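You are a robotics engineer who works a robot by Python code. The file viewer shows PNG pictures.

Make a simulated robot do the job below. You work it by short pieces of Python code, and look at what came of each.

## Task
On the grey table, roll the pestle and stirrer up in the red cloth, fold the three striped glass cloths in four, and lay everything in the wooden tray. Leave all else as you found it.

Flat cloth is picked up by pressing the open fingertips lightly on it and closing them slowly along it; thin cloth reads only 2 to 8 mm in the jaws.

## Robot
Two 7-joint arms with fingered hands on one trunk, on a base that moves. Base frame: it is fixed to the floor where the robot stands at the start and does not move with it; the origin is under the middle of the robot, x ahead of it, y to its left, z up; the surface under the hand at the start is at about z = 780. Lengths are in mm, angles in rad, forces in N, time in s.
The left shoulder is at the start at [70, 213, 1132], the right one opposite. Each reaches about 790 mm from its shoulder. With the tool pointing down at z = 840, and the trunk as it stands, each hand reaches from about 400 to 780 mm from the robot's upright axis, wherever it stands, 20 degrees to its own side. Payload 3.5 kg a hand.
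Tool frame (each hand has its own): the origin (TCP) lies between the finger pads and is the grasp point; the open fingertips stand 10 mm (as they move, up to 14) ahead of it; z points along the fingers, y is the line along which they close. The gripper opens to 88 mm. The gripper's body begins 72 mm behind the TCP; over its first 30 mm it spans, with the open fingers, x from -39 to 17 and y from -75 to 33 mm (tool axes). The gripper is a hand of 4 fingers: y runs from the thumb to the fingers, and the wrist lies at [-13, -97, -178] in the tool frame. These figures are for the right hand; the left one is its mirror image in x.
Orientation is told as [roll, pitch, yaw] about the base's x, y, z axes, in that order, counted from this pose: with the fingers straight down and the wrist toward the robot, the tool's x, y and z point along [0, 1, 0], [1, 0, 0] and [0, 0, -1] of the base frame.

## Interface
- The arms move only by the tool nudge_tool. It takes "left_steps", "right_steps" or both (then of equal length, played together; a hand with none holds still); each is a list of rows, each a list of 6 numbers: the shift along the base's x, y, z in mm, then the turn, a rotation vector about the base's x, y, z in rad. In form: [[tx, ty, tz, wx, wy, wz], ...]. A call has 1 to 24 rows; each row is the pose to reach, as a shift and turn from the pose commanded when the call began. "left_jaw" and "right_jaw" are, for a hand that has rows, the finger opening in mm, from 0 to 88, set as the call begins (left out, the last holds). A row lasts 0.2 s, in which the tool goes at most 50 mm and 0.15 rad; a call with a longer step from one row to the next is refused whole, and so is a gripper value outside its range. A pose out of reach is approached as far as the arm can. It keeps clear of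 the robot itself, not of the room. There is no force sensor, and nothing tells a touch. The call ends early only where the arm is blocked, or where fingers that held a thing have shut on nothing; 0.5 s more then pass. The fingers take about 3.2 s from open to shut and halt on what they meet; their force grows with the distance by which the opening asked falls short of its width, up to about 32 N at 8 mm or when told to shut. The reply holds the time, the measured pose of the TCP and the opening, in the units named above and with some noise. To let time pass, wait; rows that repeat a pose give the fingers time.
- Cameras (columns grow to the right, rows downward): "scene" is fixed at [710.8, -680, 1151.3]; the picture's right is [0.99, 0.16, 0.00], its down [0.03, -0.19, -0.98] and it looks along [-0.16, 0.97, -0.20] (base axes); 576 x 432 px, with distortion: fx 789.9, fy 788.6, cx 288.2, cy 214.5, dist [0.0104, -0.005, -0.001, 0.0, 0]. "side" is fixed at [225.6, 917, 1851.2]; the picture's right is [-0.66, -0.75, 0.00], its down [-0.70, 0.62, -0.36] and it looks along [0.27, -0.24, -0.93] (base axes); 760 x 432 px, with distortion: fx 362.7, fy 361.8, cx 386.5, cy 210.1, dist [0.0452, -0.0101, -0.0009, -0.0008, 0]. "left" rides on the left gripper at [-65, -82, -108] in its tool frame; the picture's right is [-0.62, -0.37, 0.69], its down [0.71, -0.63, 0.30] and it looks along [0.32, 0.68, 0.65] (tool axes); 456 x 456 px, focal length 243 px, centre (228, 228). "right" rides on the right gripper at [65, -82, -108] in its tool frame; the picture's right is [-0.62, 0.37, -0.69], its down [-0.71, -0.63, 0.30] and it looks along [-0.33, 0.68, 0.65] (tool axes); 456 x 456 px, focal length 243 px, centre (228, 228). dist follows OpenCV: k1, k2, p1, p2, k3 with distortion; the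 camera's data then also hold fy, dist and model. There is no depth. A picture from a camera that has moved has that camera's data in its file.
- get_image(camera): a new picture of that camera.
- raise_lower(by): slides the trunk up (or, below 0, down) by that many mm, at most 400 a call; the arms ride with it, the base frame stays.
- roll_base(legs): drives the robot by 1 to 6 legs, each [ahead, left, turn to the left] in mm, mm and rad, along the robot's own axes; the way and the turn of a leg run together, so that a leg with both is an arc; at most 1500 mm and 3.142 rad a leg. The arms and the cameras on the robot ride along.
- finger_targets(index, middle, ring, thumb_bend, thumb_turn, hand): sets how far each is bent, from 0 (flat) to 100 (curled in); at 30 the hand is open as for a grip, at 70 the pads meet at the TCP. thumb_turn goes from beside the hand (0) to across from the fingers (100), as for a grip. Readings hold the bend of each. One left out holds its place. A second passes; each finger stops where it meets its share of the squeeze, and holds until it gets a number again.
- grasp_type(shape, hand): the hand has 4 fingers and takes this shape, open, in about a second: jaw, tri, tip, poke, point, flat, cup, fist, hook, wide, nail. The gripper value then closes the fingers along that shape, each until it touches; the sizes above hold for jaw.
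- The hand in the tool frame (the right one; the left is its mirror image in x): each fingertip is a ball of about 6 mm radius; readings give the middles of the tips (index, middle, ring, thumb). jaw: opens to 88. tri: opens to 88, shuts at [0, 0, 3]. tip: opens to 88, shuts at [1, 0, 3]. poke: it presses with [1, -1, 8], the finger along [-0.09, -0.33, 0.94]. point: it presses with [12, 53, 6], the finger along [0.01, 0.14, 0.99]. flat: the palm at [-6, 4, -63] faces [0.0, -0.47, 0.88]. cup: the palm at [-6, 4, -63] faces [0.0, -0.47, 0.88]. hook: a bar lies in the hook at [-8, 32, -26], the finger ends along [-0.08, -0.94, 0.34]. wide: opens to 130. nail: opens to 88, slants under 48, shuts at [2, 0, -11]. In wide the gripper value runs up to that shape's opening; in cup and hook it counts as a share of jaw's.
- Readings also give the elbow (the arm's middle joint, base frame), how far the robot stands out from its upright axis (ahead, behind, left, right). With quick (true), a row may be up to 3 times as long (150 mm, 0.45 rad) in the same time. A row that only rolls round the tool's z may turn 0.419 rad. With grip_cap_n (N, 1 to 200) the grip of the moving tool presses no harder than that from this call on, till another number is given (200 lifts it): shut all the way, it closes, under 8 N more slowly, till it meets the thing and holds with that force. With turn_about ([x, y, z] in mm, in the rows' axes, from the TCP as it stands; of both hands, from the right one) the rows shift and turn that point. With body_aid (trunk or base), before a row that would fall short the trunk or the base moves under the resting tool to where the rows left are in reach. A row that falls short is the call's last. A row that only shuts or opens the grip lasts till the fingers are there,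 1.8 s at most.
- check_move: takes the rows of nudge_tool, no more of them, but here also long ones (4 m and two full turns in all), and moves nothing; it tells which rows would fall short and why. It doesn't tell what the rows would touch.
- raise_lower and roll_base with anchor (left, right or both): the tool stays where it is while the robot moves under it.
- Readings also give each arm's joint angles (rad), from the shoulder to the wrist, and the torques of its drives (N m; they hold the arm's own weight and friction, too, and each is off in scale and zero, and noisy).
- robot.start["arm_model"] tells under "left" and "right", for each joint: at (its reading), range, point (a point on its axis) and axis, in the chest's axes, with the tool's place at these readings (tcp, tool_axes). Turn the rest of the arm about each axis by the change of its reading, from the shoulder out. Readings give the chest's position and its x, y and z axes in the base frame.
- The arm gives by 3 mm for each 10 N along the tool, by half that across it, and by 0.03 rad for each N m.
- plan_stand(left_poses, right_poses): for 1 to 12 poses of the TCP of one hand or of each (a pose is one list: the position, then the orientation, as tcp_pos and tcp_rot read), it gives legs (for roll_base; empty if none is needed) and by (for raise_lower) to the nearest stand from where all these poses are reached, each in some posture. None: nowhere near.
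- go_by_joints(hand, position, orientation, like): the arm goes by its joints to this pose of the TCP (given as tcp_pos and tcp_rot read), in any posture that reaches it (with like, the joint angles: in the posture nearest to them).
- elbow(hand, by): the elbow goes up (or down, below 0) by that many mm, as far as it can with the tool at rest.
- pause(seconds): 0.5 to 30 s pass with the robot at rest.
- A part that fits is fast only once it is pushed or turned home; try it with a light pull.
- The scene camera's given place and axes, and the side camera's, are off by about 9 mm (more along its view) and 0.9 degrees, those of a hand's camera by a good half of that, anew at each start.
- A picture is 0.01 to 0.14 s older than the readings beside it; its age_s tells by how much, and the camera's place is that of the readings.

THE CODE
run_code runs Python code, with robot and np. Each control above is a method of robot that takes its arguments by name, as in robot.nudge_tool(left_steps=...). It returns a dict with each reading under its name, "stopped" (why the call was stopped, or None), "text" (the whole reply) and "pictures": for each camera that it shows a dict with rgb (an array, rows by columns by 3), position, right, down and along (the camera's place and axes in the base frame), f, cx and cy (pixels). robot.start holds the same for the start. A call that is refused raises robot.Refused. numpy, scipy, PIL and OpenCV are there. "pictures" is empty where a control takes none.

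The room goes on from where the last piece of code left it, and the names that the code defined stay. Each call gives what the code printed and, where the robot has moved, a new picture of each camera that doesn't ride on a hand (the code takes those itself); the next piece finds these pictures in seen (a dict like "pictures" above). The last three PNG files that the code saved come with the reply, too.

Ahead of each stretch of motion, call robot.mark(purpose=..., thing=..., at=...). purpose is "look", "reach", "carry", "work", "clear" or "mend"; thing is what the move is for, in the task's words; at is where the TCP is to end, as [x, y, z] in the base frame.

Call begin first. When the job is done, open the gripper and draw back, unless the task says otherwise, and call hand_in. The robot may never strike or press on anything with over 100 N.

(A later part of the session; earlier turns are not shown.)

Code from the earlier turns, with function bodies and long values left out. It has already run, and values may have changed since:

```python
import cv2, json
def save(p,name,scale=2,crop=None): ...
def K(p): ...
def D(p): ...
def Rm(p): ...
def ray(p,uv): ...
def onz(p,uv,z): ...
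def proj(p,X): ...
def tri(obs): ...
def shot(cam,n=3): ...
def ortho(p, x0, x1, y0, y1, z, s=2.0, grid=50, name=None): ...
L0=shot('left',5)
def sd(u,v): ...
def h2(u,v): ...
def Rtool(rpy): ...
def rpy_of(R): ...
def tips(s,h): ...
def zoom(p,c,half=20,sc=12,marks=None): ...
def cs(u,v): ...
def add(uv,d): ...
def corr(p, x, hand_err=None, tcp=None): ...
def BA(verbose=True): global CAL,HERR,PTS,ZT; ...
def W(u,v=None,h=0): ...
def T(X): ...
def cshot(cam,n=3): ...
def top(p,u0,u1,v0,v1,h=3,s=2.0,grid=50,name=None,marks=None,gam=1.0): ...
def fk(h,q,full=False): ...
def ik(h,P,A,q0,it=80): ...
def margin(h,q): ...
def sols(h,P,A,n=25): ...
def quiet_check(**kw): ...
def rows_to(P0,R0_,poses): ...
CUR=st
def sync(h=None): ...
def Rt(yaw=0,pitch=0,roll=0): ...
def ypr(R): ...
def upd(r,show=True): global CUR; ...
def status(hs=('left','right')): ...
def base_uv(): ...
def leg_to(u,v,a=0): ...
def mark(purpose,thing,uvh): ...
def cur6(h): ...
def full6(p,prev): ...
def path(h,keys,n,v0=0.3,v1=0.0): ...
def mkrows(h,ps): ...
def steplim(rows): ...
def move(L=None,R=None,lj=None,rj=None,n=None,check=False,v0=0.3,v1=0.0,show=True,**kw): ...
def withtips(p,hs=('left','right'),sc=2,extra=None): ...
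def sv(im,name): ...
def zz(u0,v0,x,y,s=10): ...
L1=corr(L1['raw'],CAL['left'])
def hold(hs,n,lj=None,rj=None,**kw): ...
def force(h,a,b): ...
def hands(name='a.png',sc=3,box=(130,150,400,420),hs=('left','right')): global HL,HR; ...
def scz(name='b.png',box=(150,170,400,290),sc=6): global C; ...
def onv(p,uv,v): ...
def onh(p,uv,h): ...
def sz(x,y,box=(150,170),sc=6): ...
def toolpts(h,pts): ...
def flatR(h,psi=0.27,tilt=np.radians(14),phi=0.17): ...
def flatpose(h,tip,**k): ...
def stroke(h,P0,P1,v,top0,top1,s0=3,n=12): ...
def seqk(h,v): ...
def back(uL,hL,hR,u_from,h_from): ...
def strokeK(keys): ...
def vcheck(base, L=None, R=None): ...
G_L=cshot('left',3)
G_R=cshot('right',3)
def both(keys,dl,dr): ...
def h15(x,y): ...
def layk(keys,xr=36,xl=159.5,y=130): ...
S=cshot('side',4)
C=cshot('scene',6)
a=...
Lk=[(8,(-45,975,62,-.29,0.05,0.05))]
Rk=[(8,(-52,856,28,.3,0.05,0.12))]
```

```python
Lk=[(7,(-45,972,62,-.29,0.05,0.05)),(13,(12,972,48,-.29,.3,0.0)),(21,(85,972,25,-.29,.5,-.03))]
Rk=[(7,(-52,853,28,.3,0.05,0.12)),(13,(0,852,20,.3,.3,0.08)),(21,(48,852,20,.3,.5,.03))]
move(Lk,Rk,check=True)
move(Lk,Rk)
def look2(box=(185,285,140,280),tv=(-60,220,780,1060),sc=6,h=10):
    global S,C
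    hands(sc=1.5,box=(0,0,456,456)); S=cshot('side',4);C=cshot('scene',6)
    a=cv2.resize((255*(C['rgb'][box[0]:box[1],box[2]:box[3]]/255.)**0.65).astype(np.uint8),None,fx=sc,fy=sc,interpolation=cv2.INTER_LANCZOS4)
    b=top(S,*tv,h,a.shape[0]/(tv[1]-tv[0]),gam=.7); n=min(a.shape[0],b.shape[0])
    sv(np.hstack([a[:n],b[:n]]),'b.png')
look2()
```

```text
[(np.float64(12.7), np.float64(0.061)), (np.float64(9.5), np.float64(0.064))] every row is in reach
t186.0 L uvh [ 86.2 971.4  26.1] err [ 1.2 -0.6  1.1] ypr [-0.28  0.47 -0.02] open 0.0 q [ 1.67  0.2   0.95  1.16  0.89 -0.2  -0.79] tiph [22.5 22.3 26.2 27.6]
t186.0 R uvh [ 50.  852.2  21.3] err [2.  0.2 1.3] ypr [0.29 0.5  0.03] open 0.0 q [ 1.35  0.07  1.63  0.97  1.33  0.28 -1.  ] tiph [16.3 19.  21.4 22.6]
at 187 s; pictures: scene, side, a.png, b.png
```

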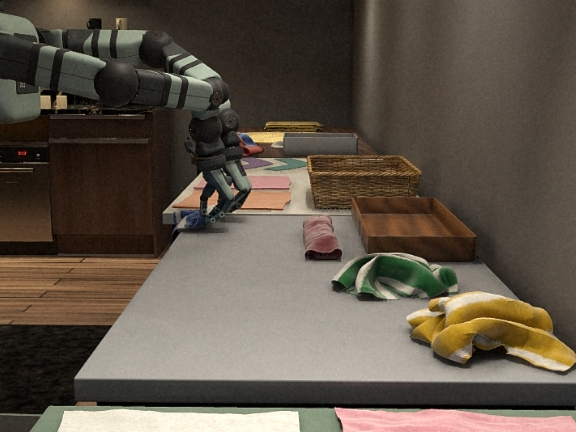

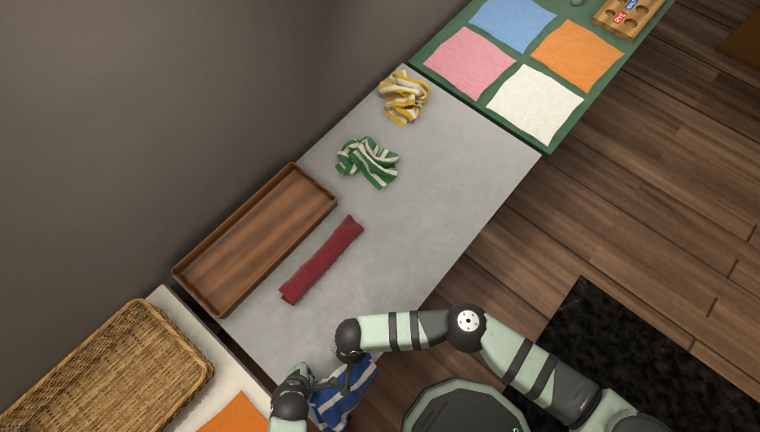

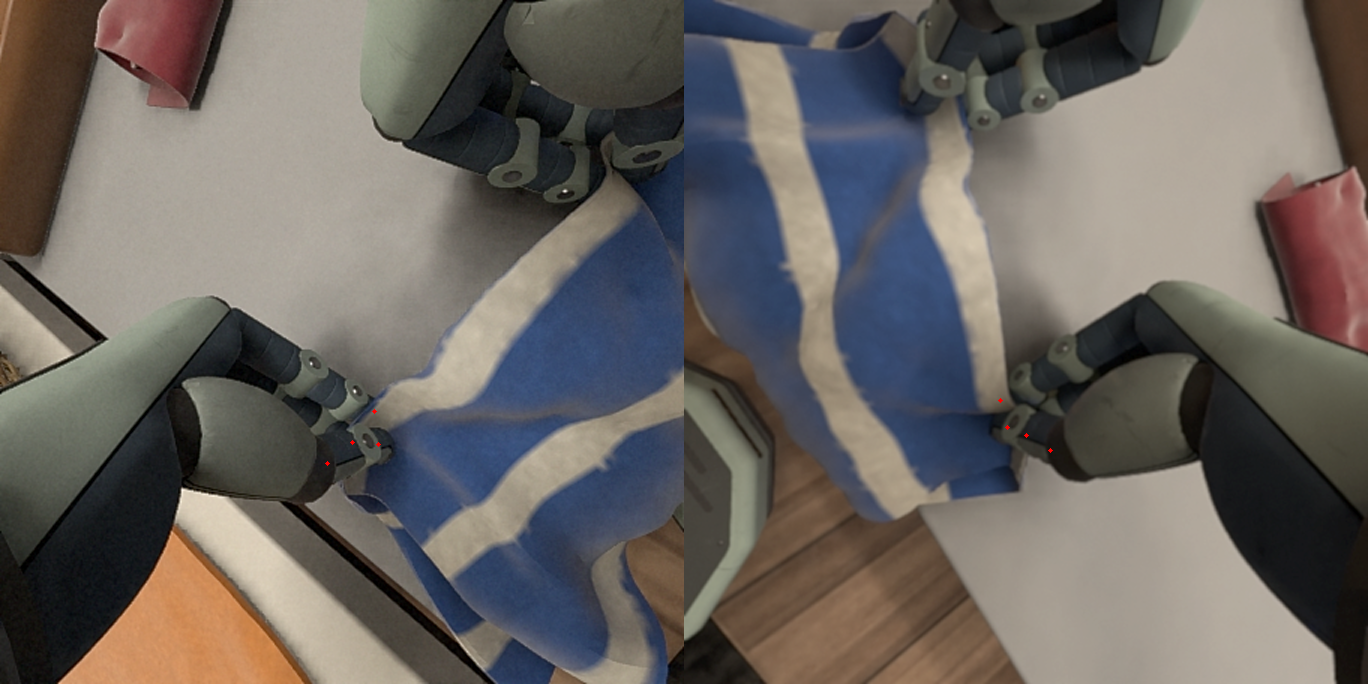

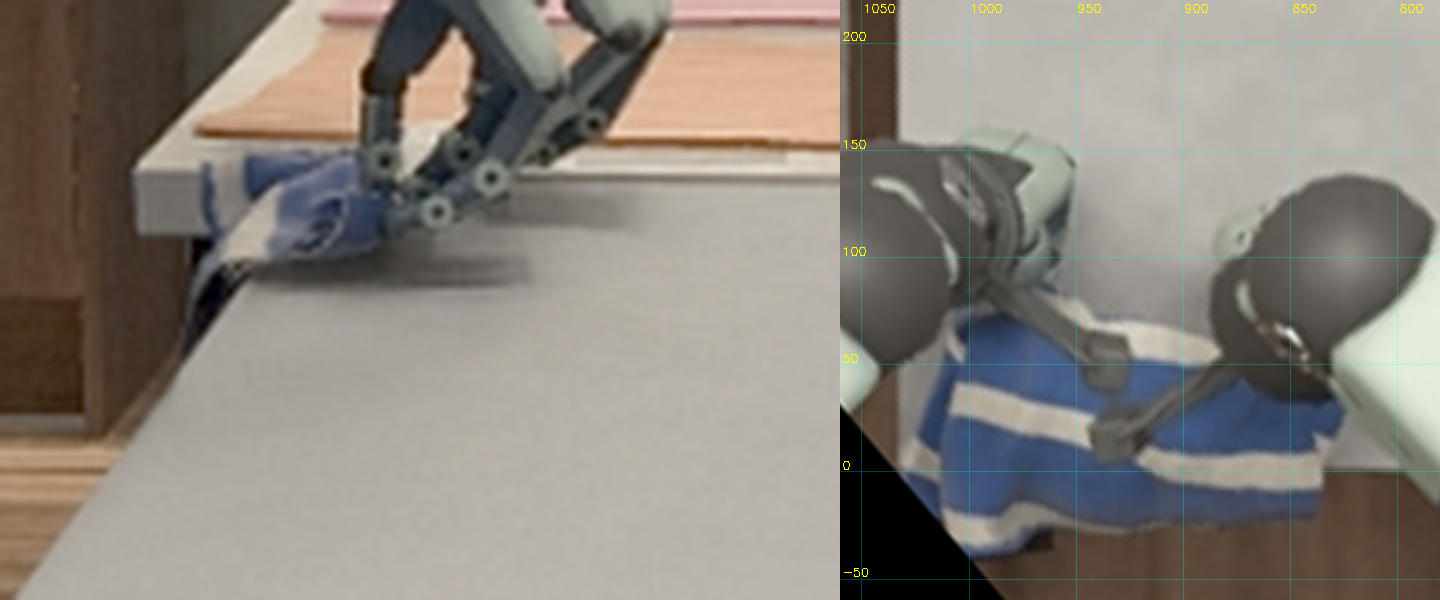

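```python
upd(robot.roll_base(legs=[[115,0,0]]),False); sync(); status(); print(base_uv())
look2(box=(185,265,180,320),tv=(-20,260,780,1060),sc=7)
```

```text
t188.8 L uvh [197.3 970.8  25.1] err [0. 0. 0.] ypr [-0.29  0.48 -0.02] open 0.0 q [ 1.67  0.2   0.94  1.16  0.89 -0.2  -0.8 ] tiph [21.5 21.3 25.2 26.7]
t188.8 R uvh [161.7 853.3  21.4] err [0. 0. 0.] ypr [0.3  0.51 0.03] open 0.0 q [ 1.36  0.07  1.63  0.98  1.34  0.28 -1.  ] tiph [16.4 19.6 21.6 22.7]
(array([-368.1,  864.1]), -0.002, 1193.2)
at 189 s; pictures: scene, side, a.png, b.png
```

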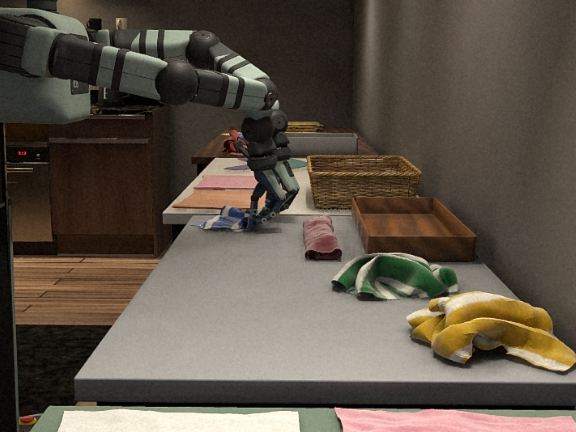

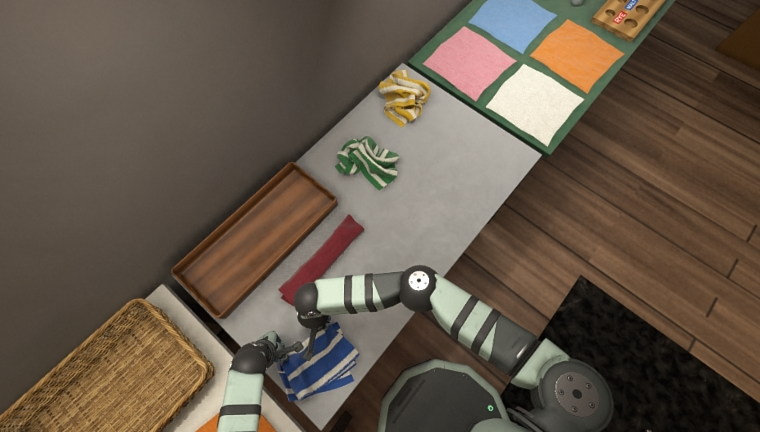

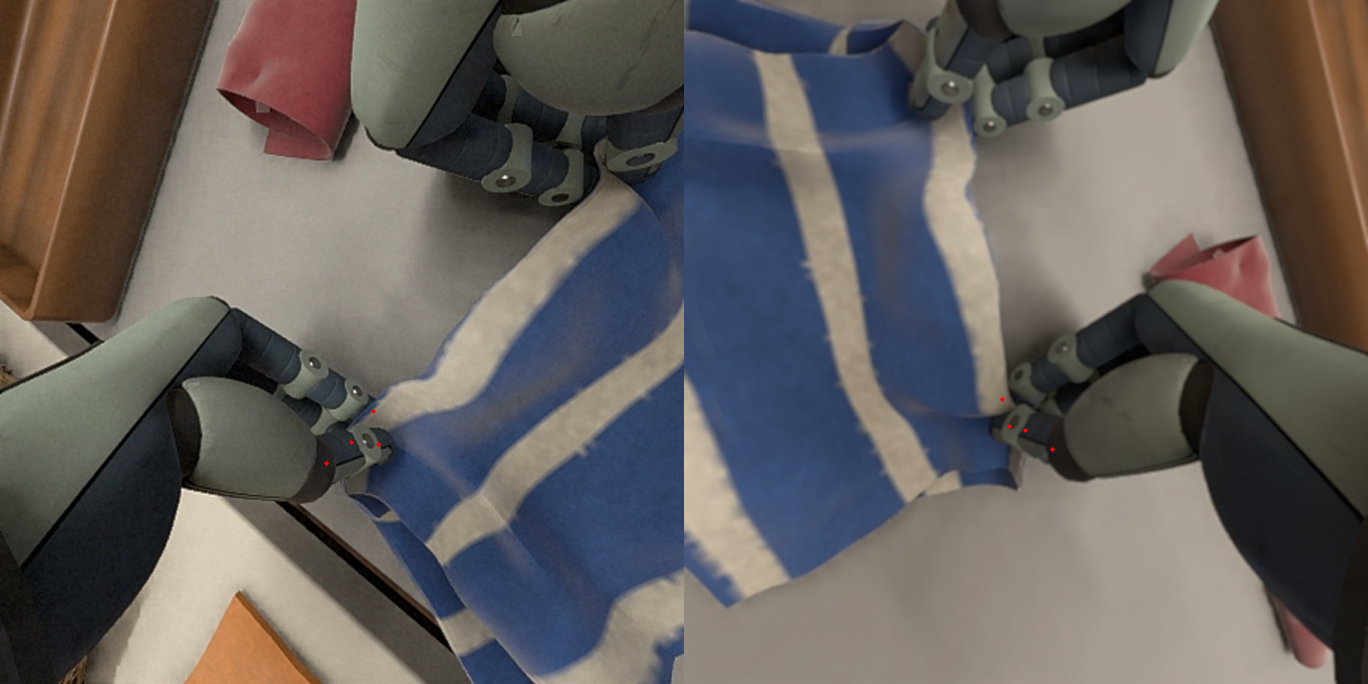

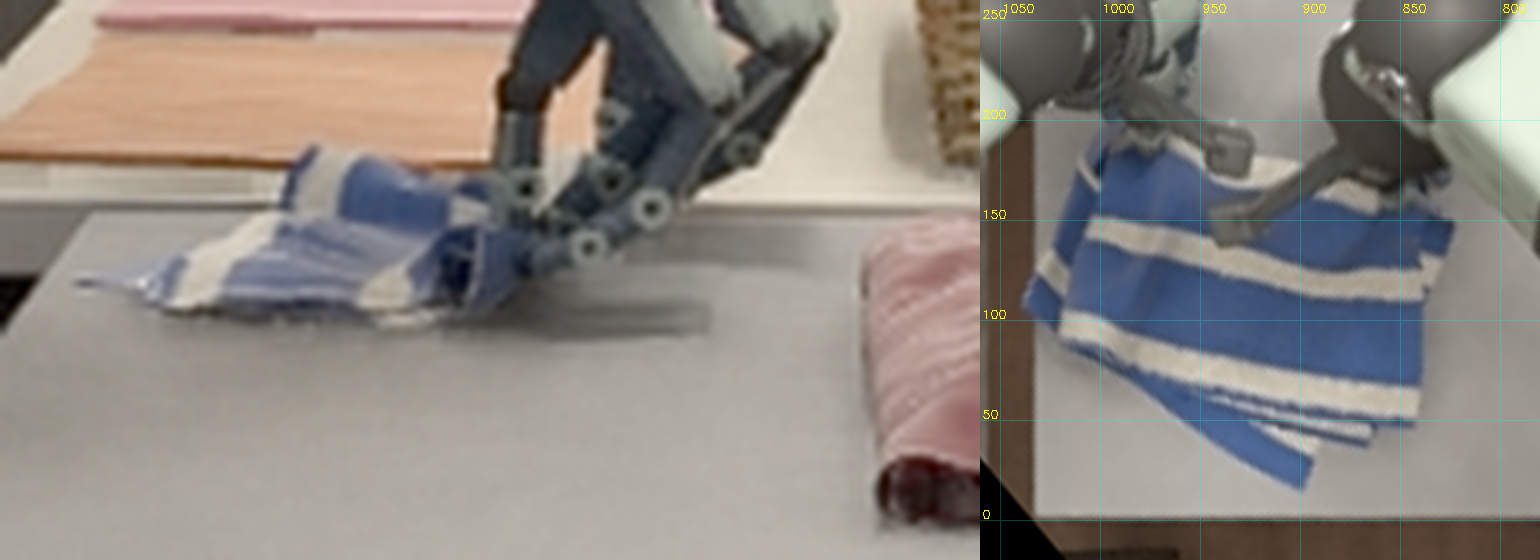

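```python
move([(6,(203,962,23,-.29,.5,-.03))],[(6,(196,838.5,20,.3,.5,.03))],v1=.3,show=False)
mark('clear','blue striped glass cloth',(215,965,90))
Lk=[(4,(214,962,25)),(7,(224,965,45,-.29,.4)),(13,(215,985,105,-.29,.05))]
Rk=[(4,(207,838.5,22)),(7,(217,835,45,.3,.4)),(13,(190,790,105,.3,.05))]
move(Lk,Rk,lj=30,rj=30)
look2(box=(185,265,180,320),tv=(-20,260,780,1060),sc=8)
```

```text
t194.7 L uvh [215.4 984.7 104.9] err [ 0.4 -0.3 -0.1] ypr [-0.29  0.05 -0.03] open 30.8 q [ 1.85  0.54  1.01  1.7   0.7   0.26 -0.75] tiph [100.8 101.1 103.1 104.4]
t194.7 R uvh [189.4 789.1 103.6] err [-0.6 -0.9 -1.4] ypr [0.3  0.04 0.04] open 30.5 q [ 1.58  0.56  1.43  1.75  0.99  0.47 -0.78] tiph [100.2  99.3 102.2 101.6]
at 195 s; pictures: scene, side, a.png, b.png
```

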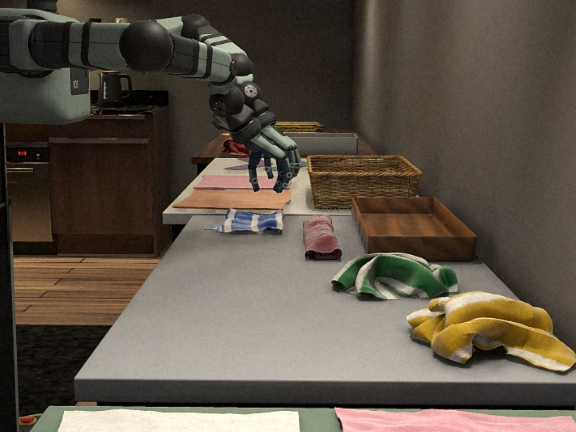

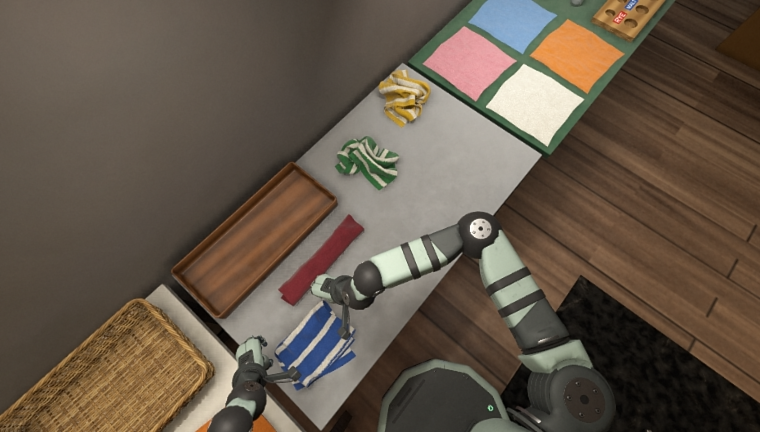

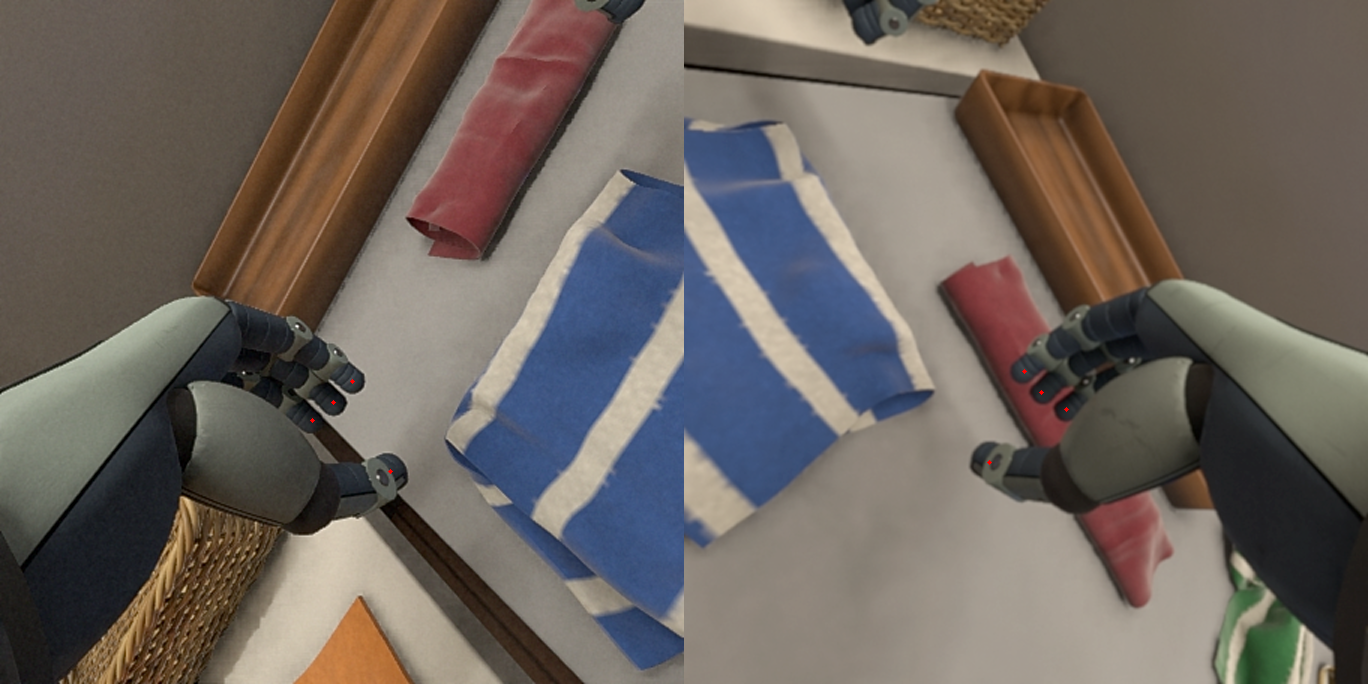

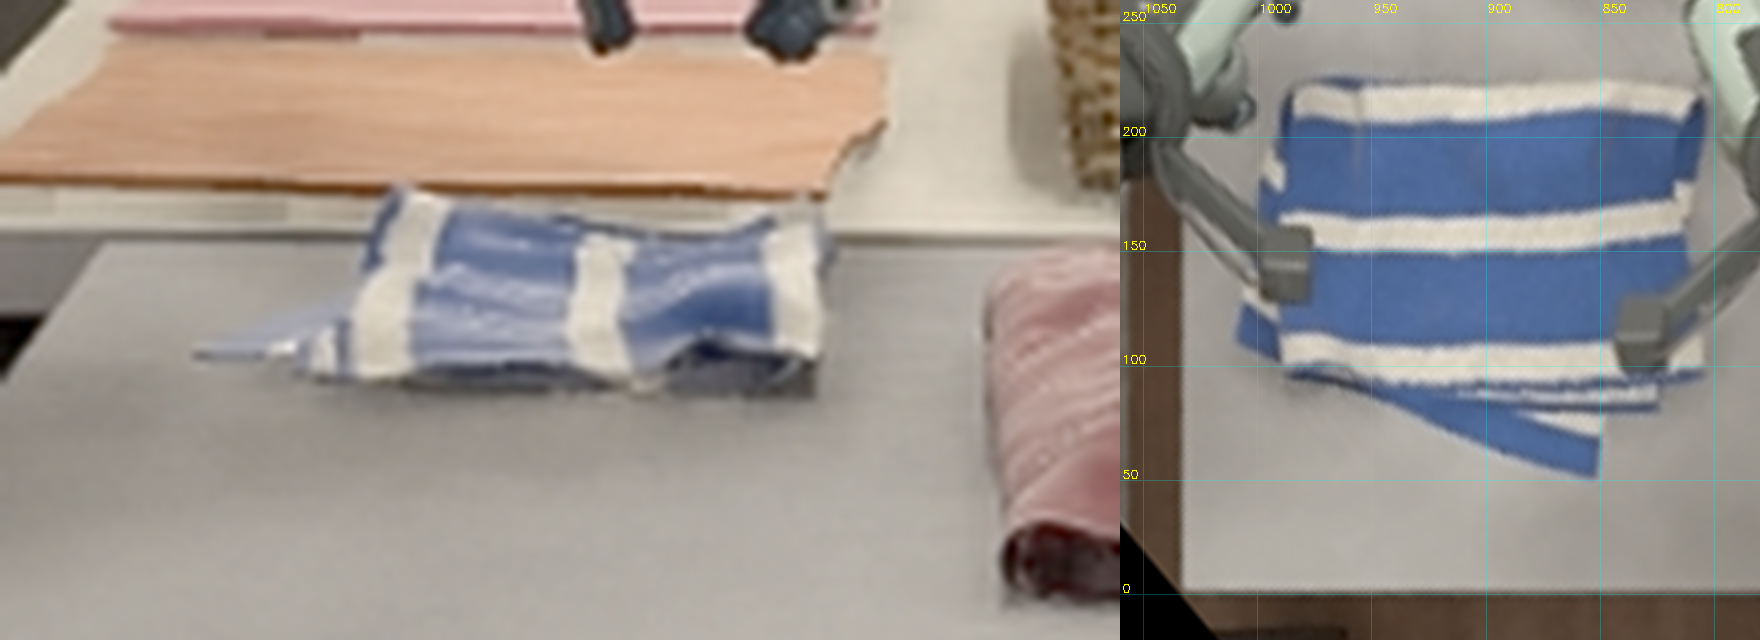

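```python
S=cshot('side',12);C=cshot('scene',12)
sv(top(S,280,620,-10,520,30,3,gam=.8),'a.png')
def cropon(p,uvh,half,sc,gam=.7):
    c=proj(p,W(uvh))[0]; u0,v0=int(c[0])-half,int(c[1])-half
    im=cv2.copyMakeBorder(p['rgb'],300,300,300,300,cv2.BORDER_CONSTANT)[v0+300:v0+300+2*half,u0+300:u0+300+2*half]
    im=cv2.resize((255*(im/255.)**gam).astype(np.uint8),None,fx=sc,fy=sc,interpolation=cv2.INTER_LANCZOS4)
    cv2.putText(im,f'{u0},{v0} x{sc}',(2,14),0,0.5,(255,255,0),1); return im
g=(420,400,25)
sv(np.vstack([np.hstack([cropon(G_R,g,100,3),cropon(G_L,g,100,3),cropon(L0,g,50,6)]),np.hstack([cropon(L1,g,60,5),cropon(C,g,75,4),cropon(S,g,50,6)])]),'b.png')
```

```text
at 195 s; pictures: a.png, b.png
```

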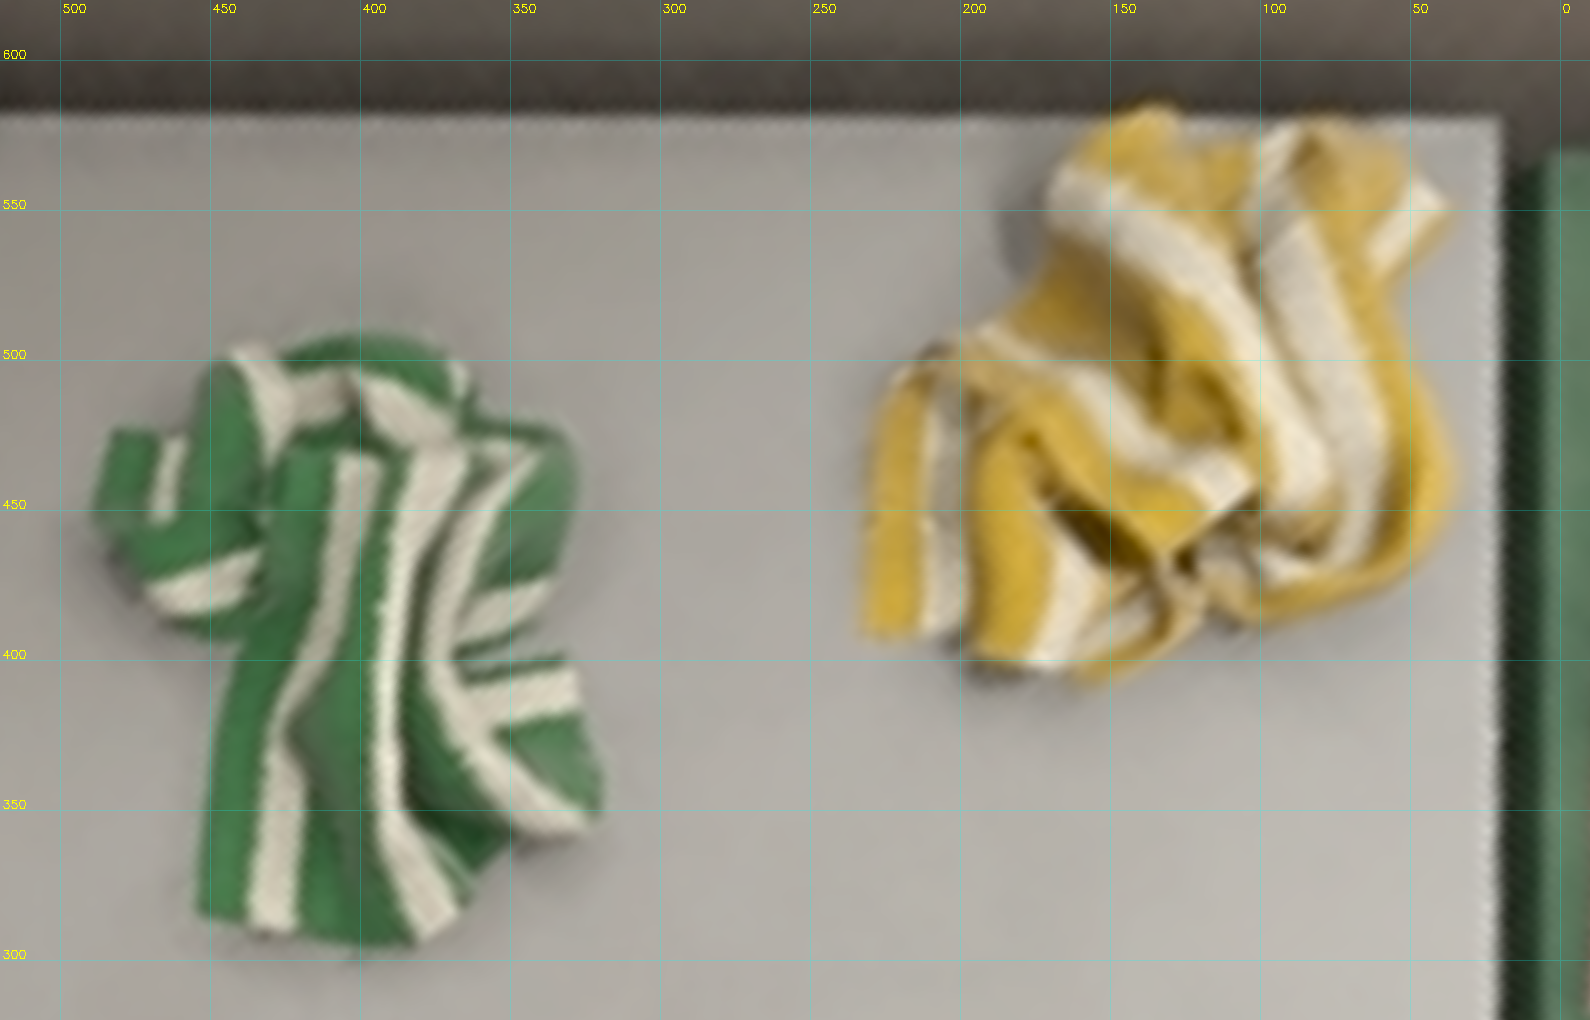

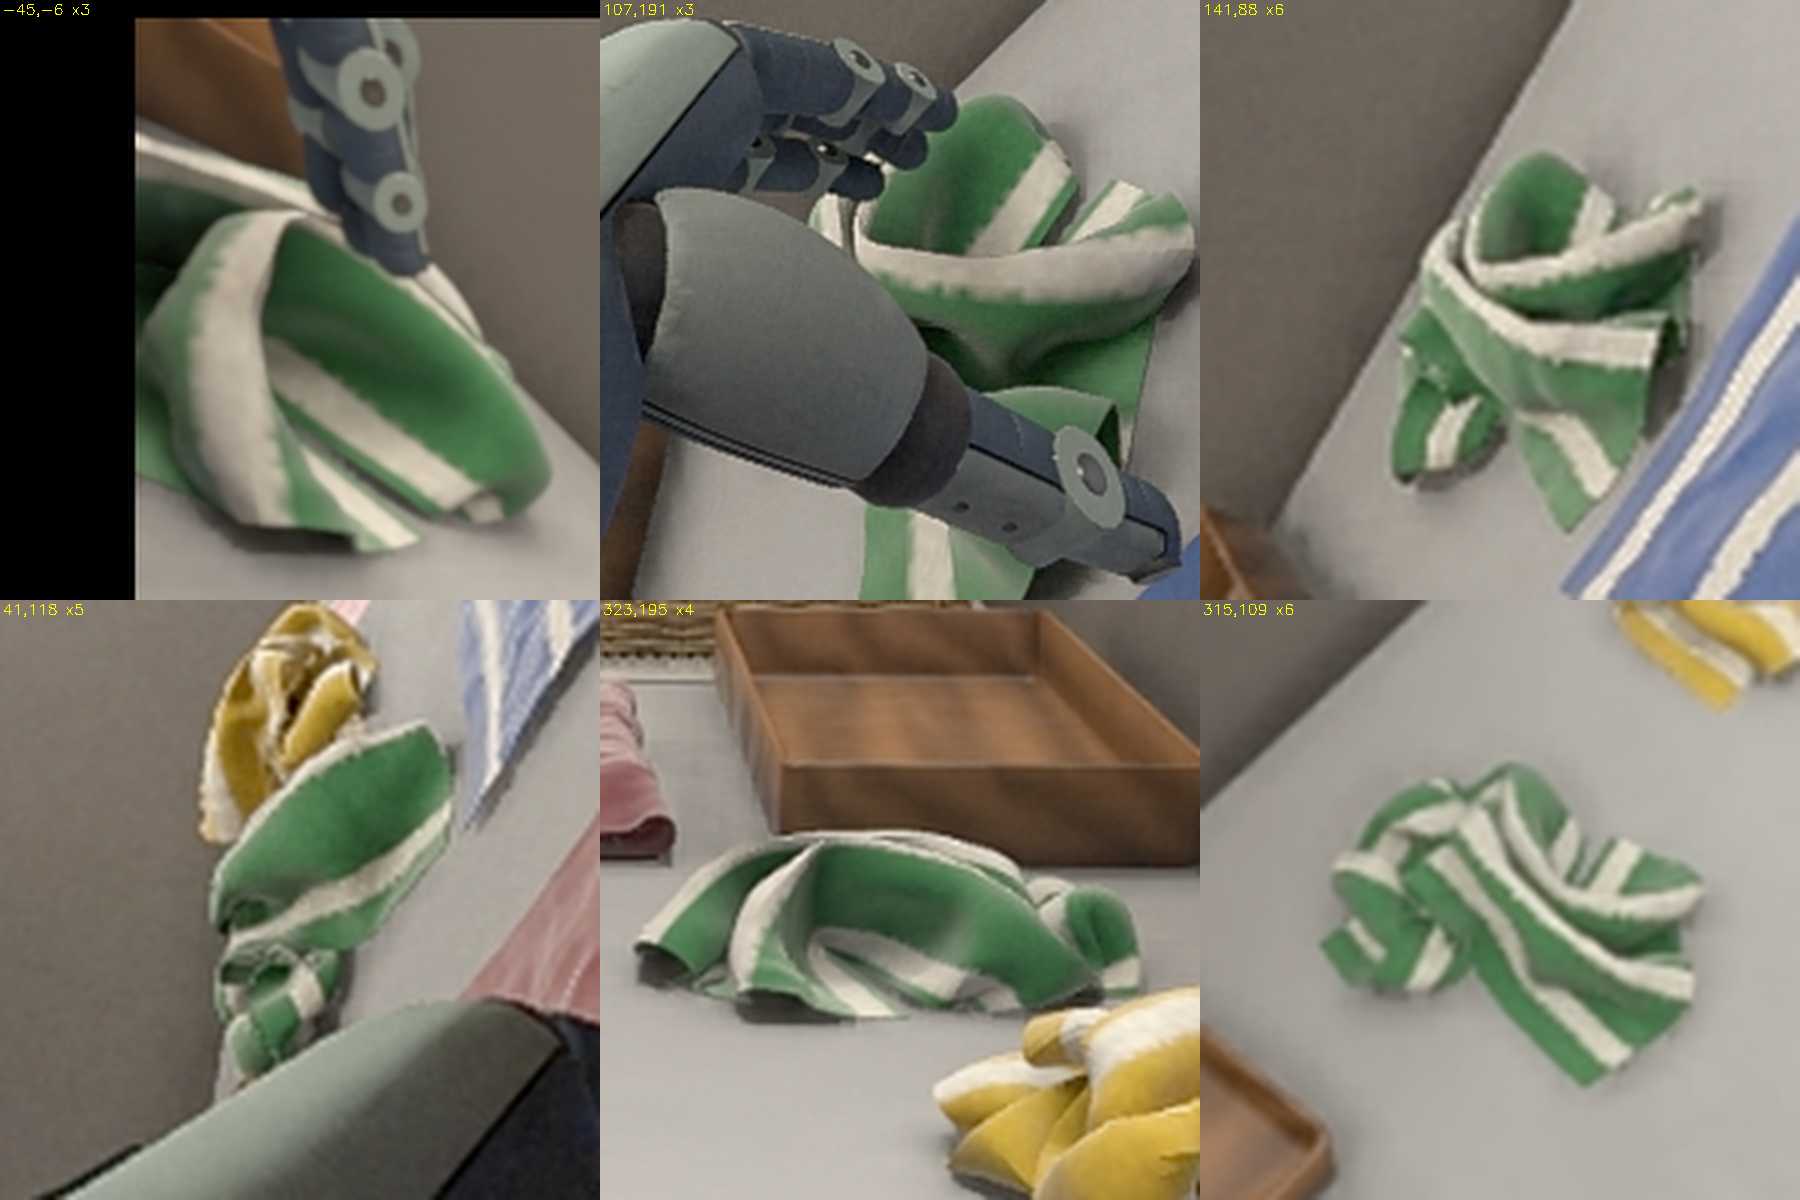

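```python
mark('reach','green striped glass cloth',(354,428,9))
upd(robot.roll_base(legs=[leg_to(-200,385)]),False); sync(); print(base_uv())
Lk=[(8,(352,430,70,-.1,-.02,0))]; Rk=[(8,(330,250,95,.7,-.02,0))]
move(Lk,Rk,lj=40,rj=40)
hands(sc=2,box=(0,0,456,456)); S=cshot('side',4)
sv(np.hstack([top(p,290,500,280,500,4,3,grid=20,gam=.8) for p in(HL,HR)]),'b.png')
```

```text
(array([-195.1,  406.4]), 0.01, 1190.2)
t200.7 L uvh [353.2 431.1  70.4] err [1.2 1.1 0.4] ypr [-0.1  -0.02 -0.  ] open 38.9 q [ 1.71  0.2   1.08  1.6   0.89  0.52 -0.34] tiph [66.8 67.7 71.1 67.6]
t200.7 R uvh [330.6 250.5  96.9] err [0.6 0.5 1.9] ypr [ 0.7  -0.02  0.  ] open 39.5 q [ 1.57  0.89  1.34  1.82  0.68  0.19 -1.42] tiph [94.8 94.7 97.8 95. ]
at 201 s; pictures: scene, side, a.png, b.png
```

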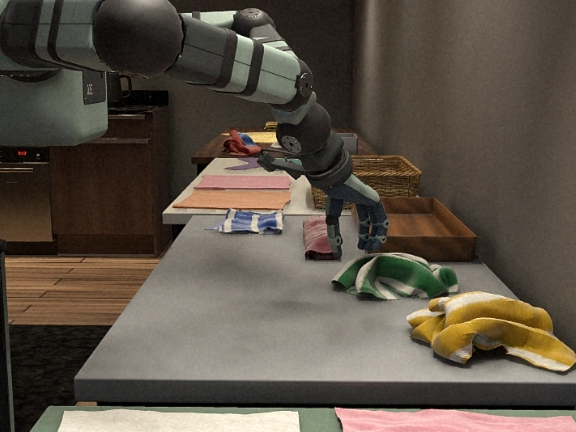

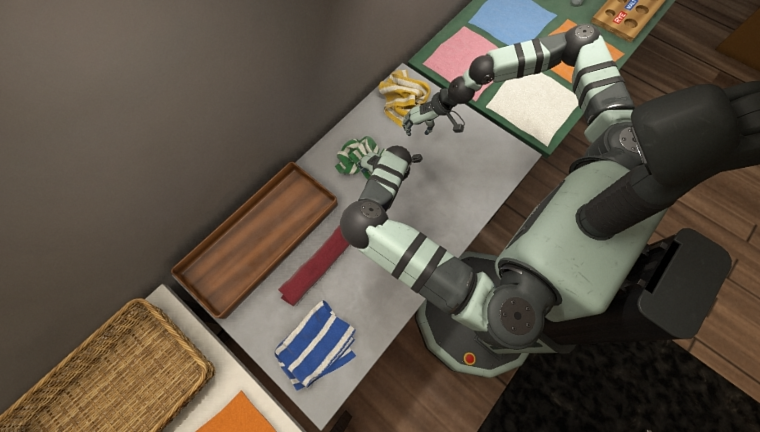

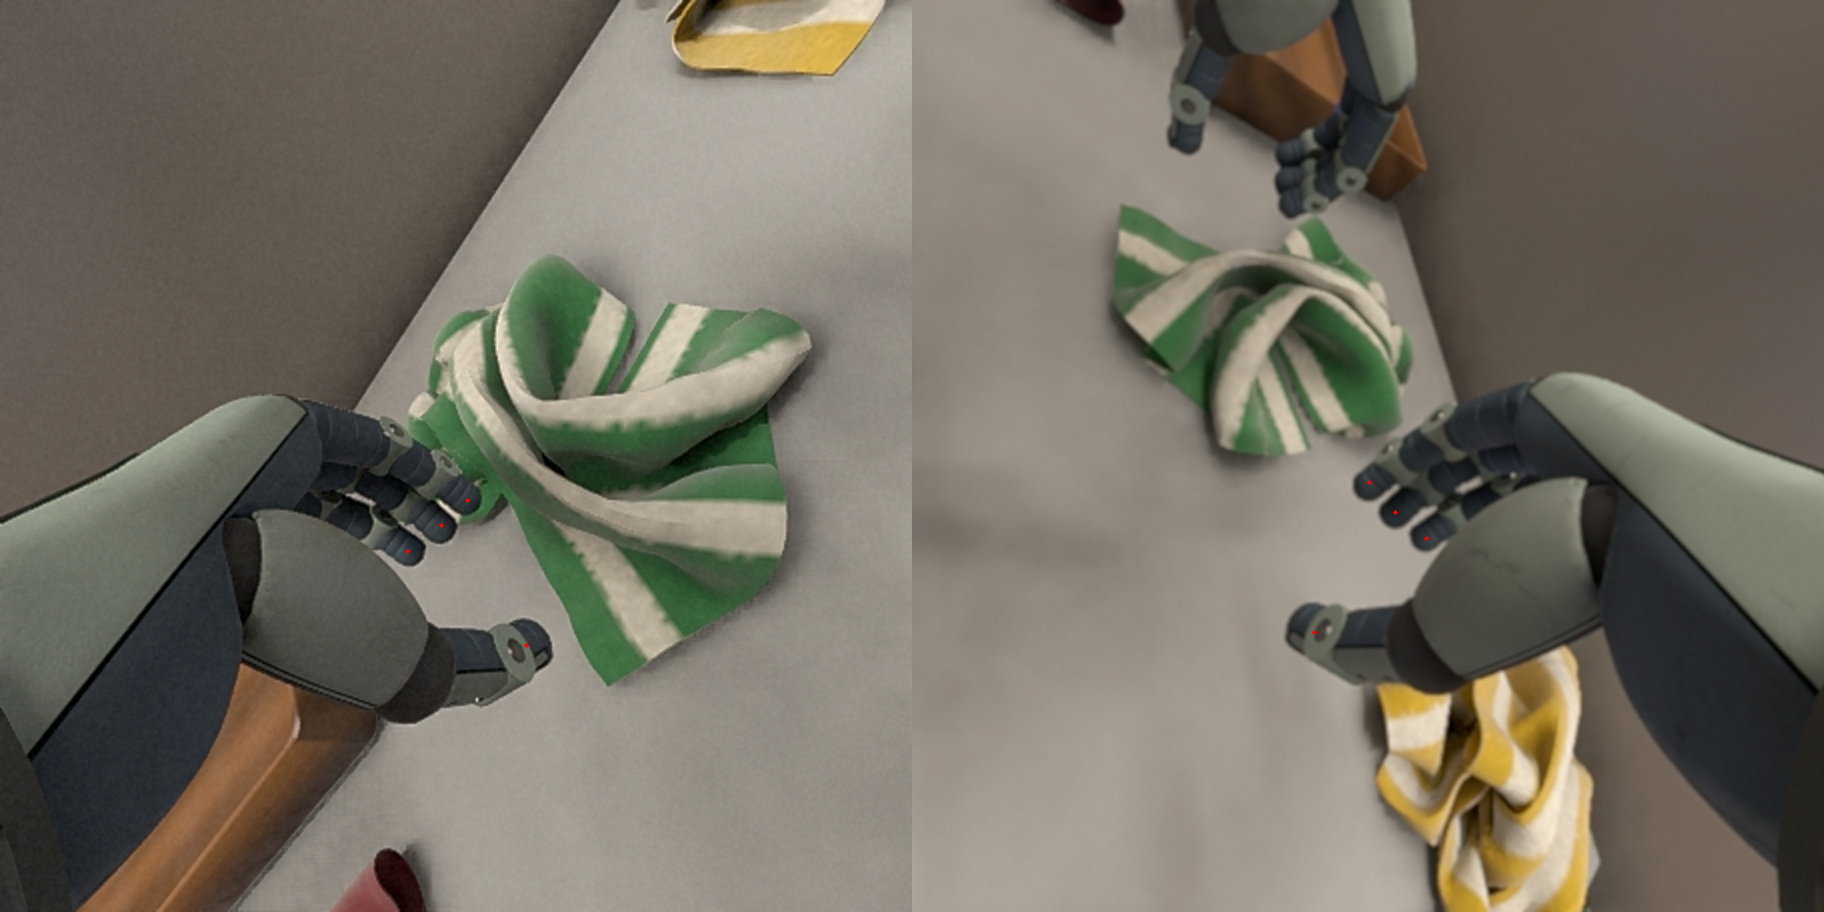

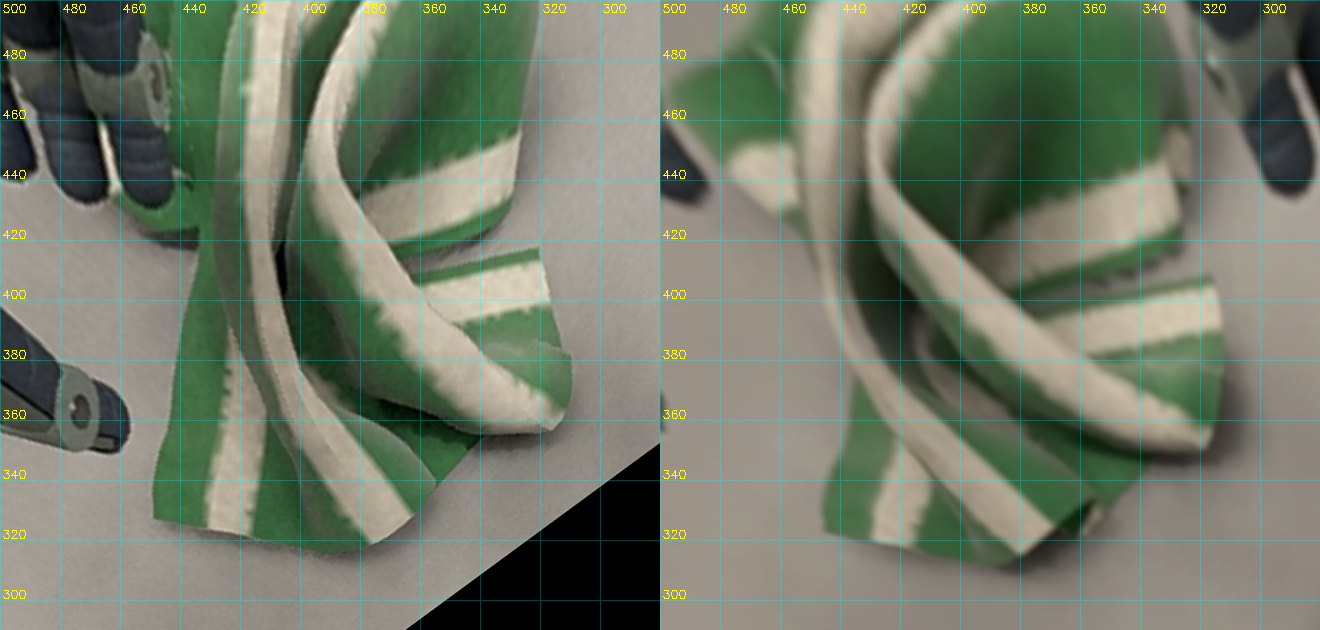

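```python
sync(); pre=CUR
move([(4,(360,429,30)),(8,(361,428,8))])
print(force('left',pre,CUR)[0])
e=T(CUR['left_tcp_pos'])[2]
mark('work','green striped glass cloth',(250,480,70))
move([(1,(362,428,e-3)),(8,(373,427,e-3))],lj=0,n=10,v0=1,grip_cap_n=18)
print(CUR['left_fingertips'])
hands(sc=1.5,box=(0,0,456,456))
```

```text
t202.6 L uvh [360.5 427.8  11.7] err [-0.5 -0.2  3.7] ypr [-0.1  -0.02 -0.  ] open 39.5 q [ 1.58  0.14  0.98  1.45  0.73  0.55 -0.42] tiph [ 8.2  9.1 12.4  9.4]
[-1.5  0.6  7.7]
t204.8 L uvh [373.5 425.8  12.7] err [ 0.5 -1.2  4. ] ypr [-0.1  -0.02  0.  ] open 0.0 q [ 1.58  0.13  0.98  1.39  0.72  0.5  -0.45] tiph [ 9.6  8.6 12.2  9.2]
[[-5.7, 1.4, 3.1], [7.5, 0.9, 4.1], [23.2, -1.1, 0.5], [1.8, -9.8, 3.3]]
at 205 s; pictures: scene, side, a.png
```

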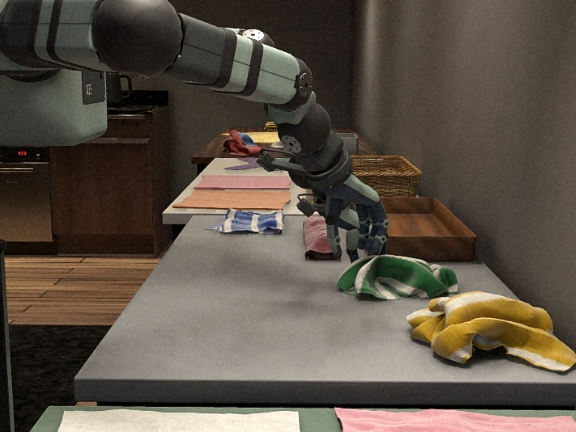

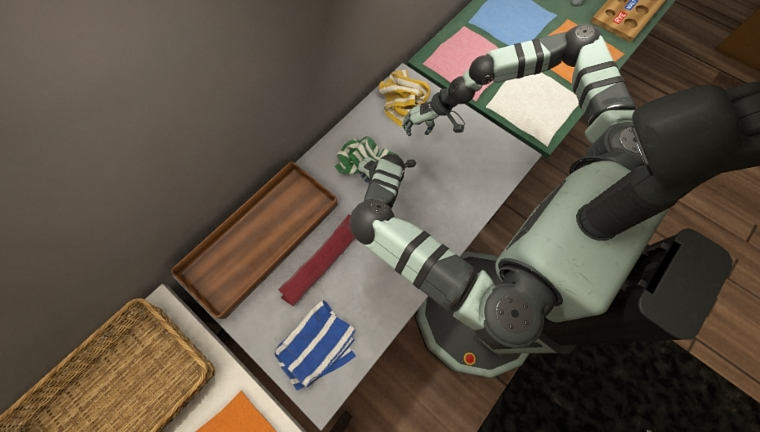

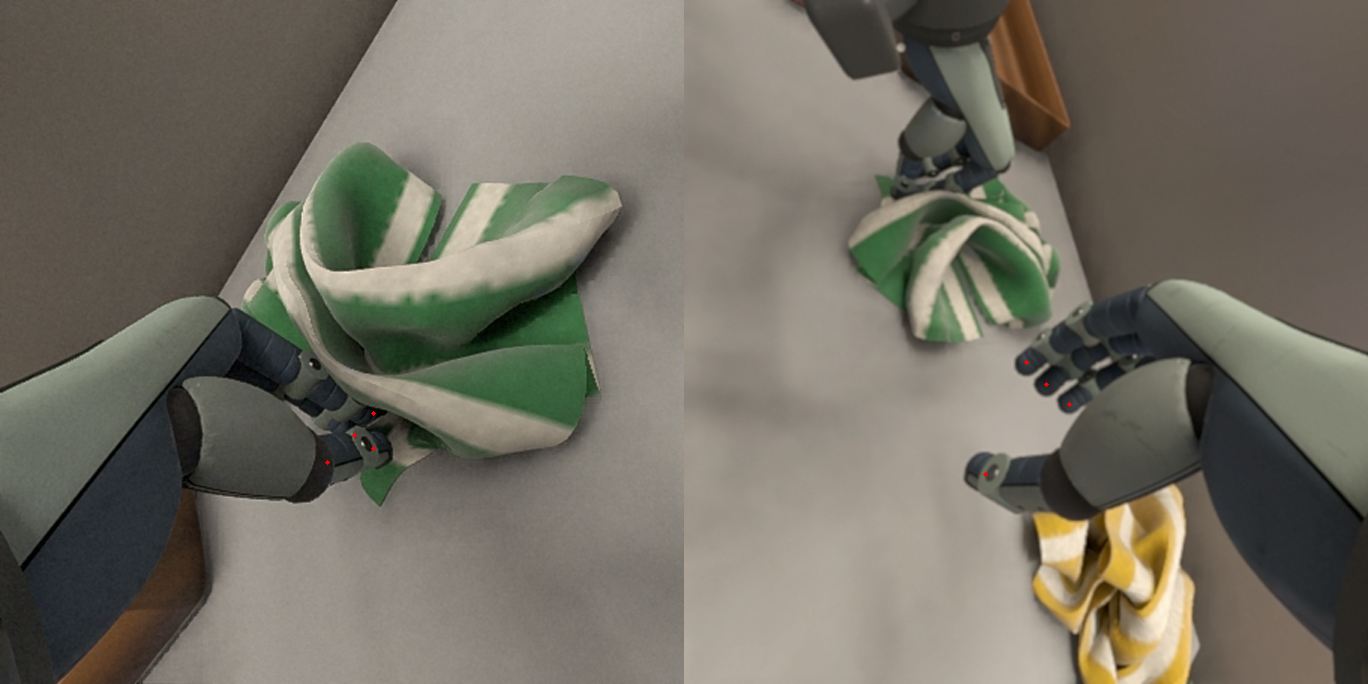

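```python
mark('reach','green striped glass cloth',(392,346,9))
sync('right')
Rk=[(5,(370,300,80,1.25,-.02,0)),(9,(391,341,40,1.6,-.02,0))]
move(R=Rk+[(13,(391,345,6,1.6))],check=True)
```

```text
[(np.float64(18.0), np.float64(0.134))] every row is in reach
at 205 s; pictures: scene, side
```

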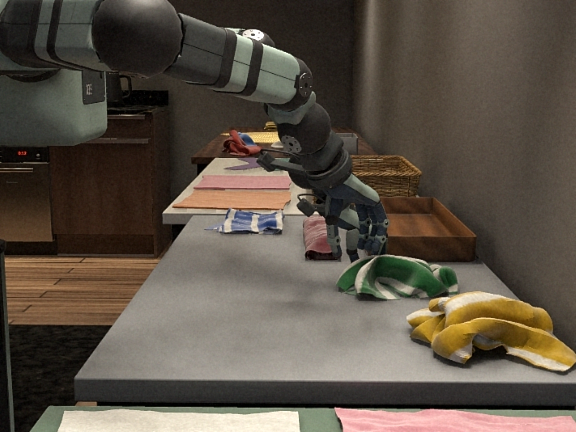

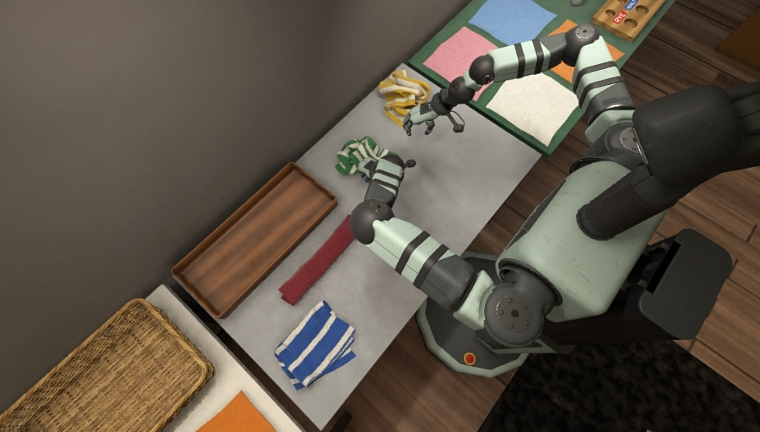

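```python
Rk=[(5,(370,295,82,1.25,-.02,0)),(9,(392,332,48,1.6,-.02,0))]
move(R=Rk,rj=36)
hands(sc=2,box=(40,40,420,420))
sv(np.hstack([top(p,340,460,290,410,3,5,grid=20,gam=.8,marks=T(tips(CUR,'right'))) for p in(HL,HR)]),'b.png')
```

```text
t207.8 R uvh [392.4 333.   48.2] err [0.4 1.  0.2] ypr [ 1.6  -0.02  0.  ] open 36.1 q [ 1.52  0.22  1.05  0.76  0.6  -0.83 -2.22] tiph [44.8 45.2 48.3 46.7]
at 208 s; pictures: scene, side, a.png, b.png
```

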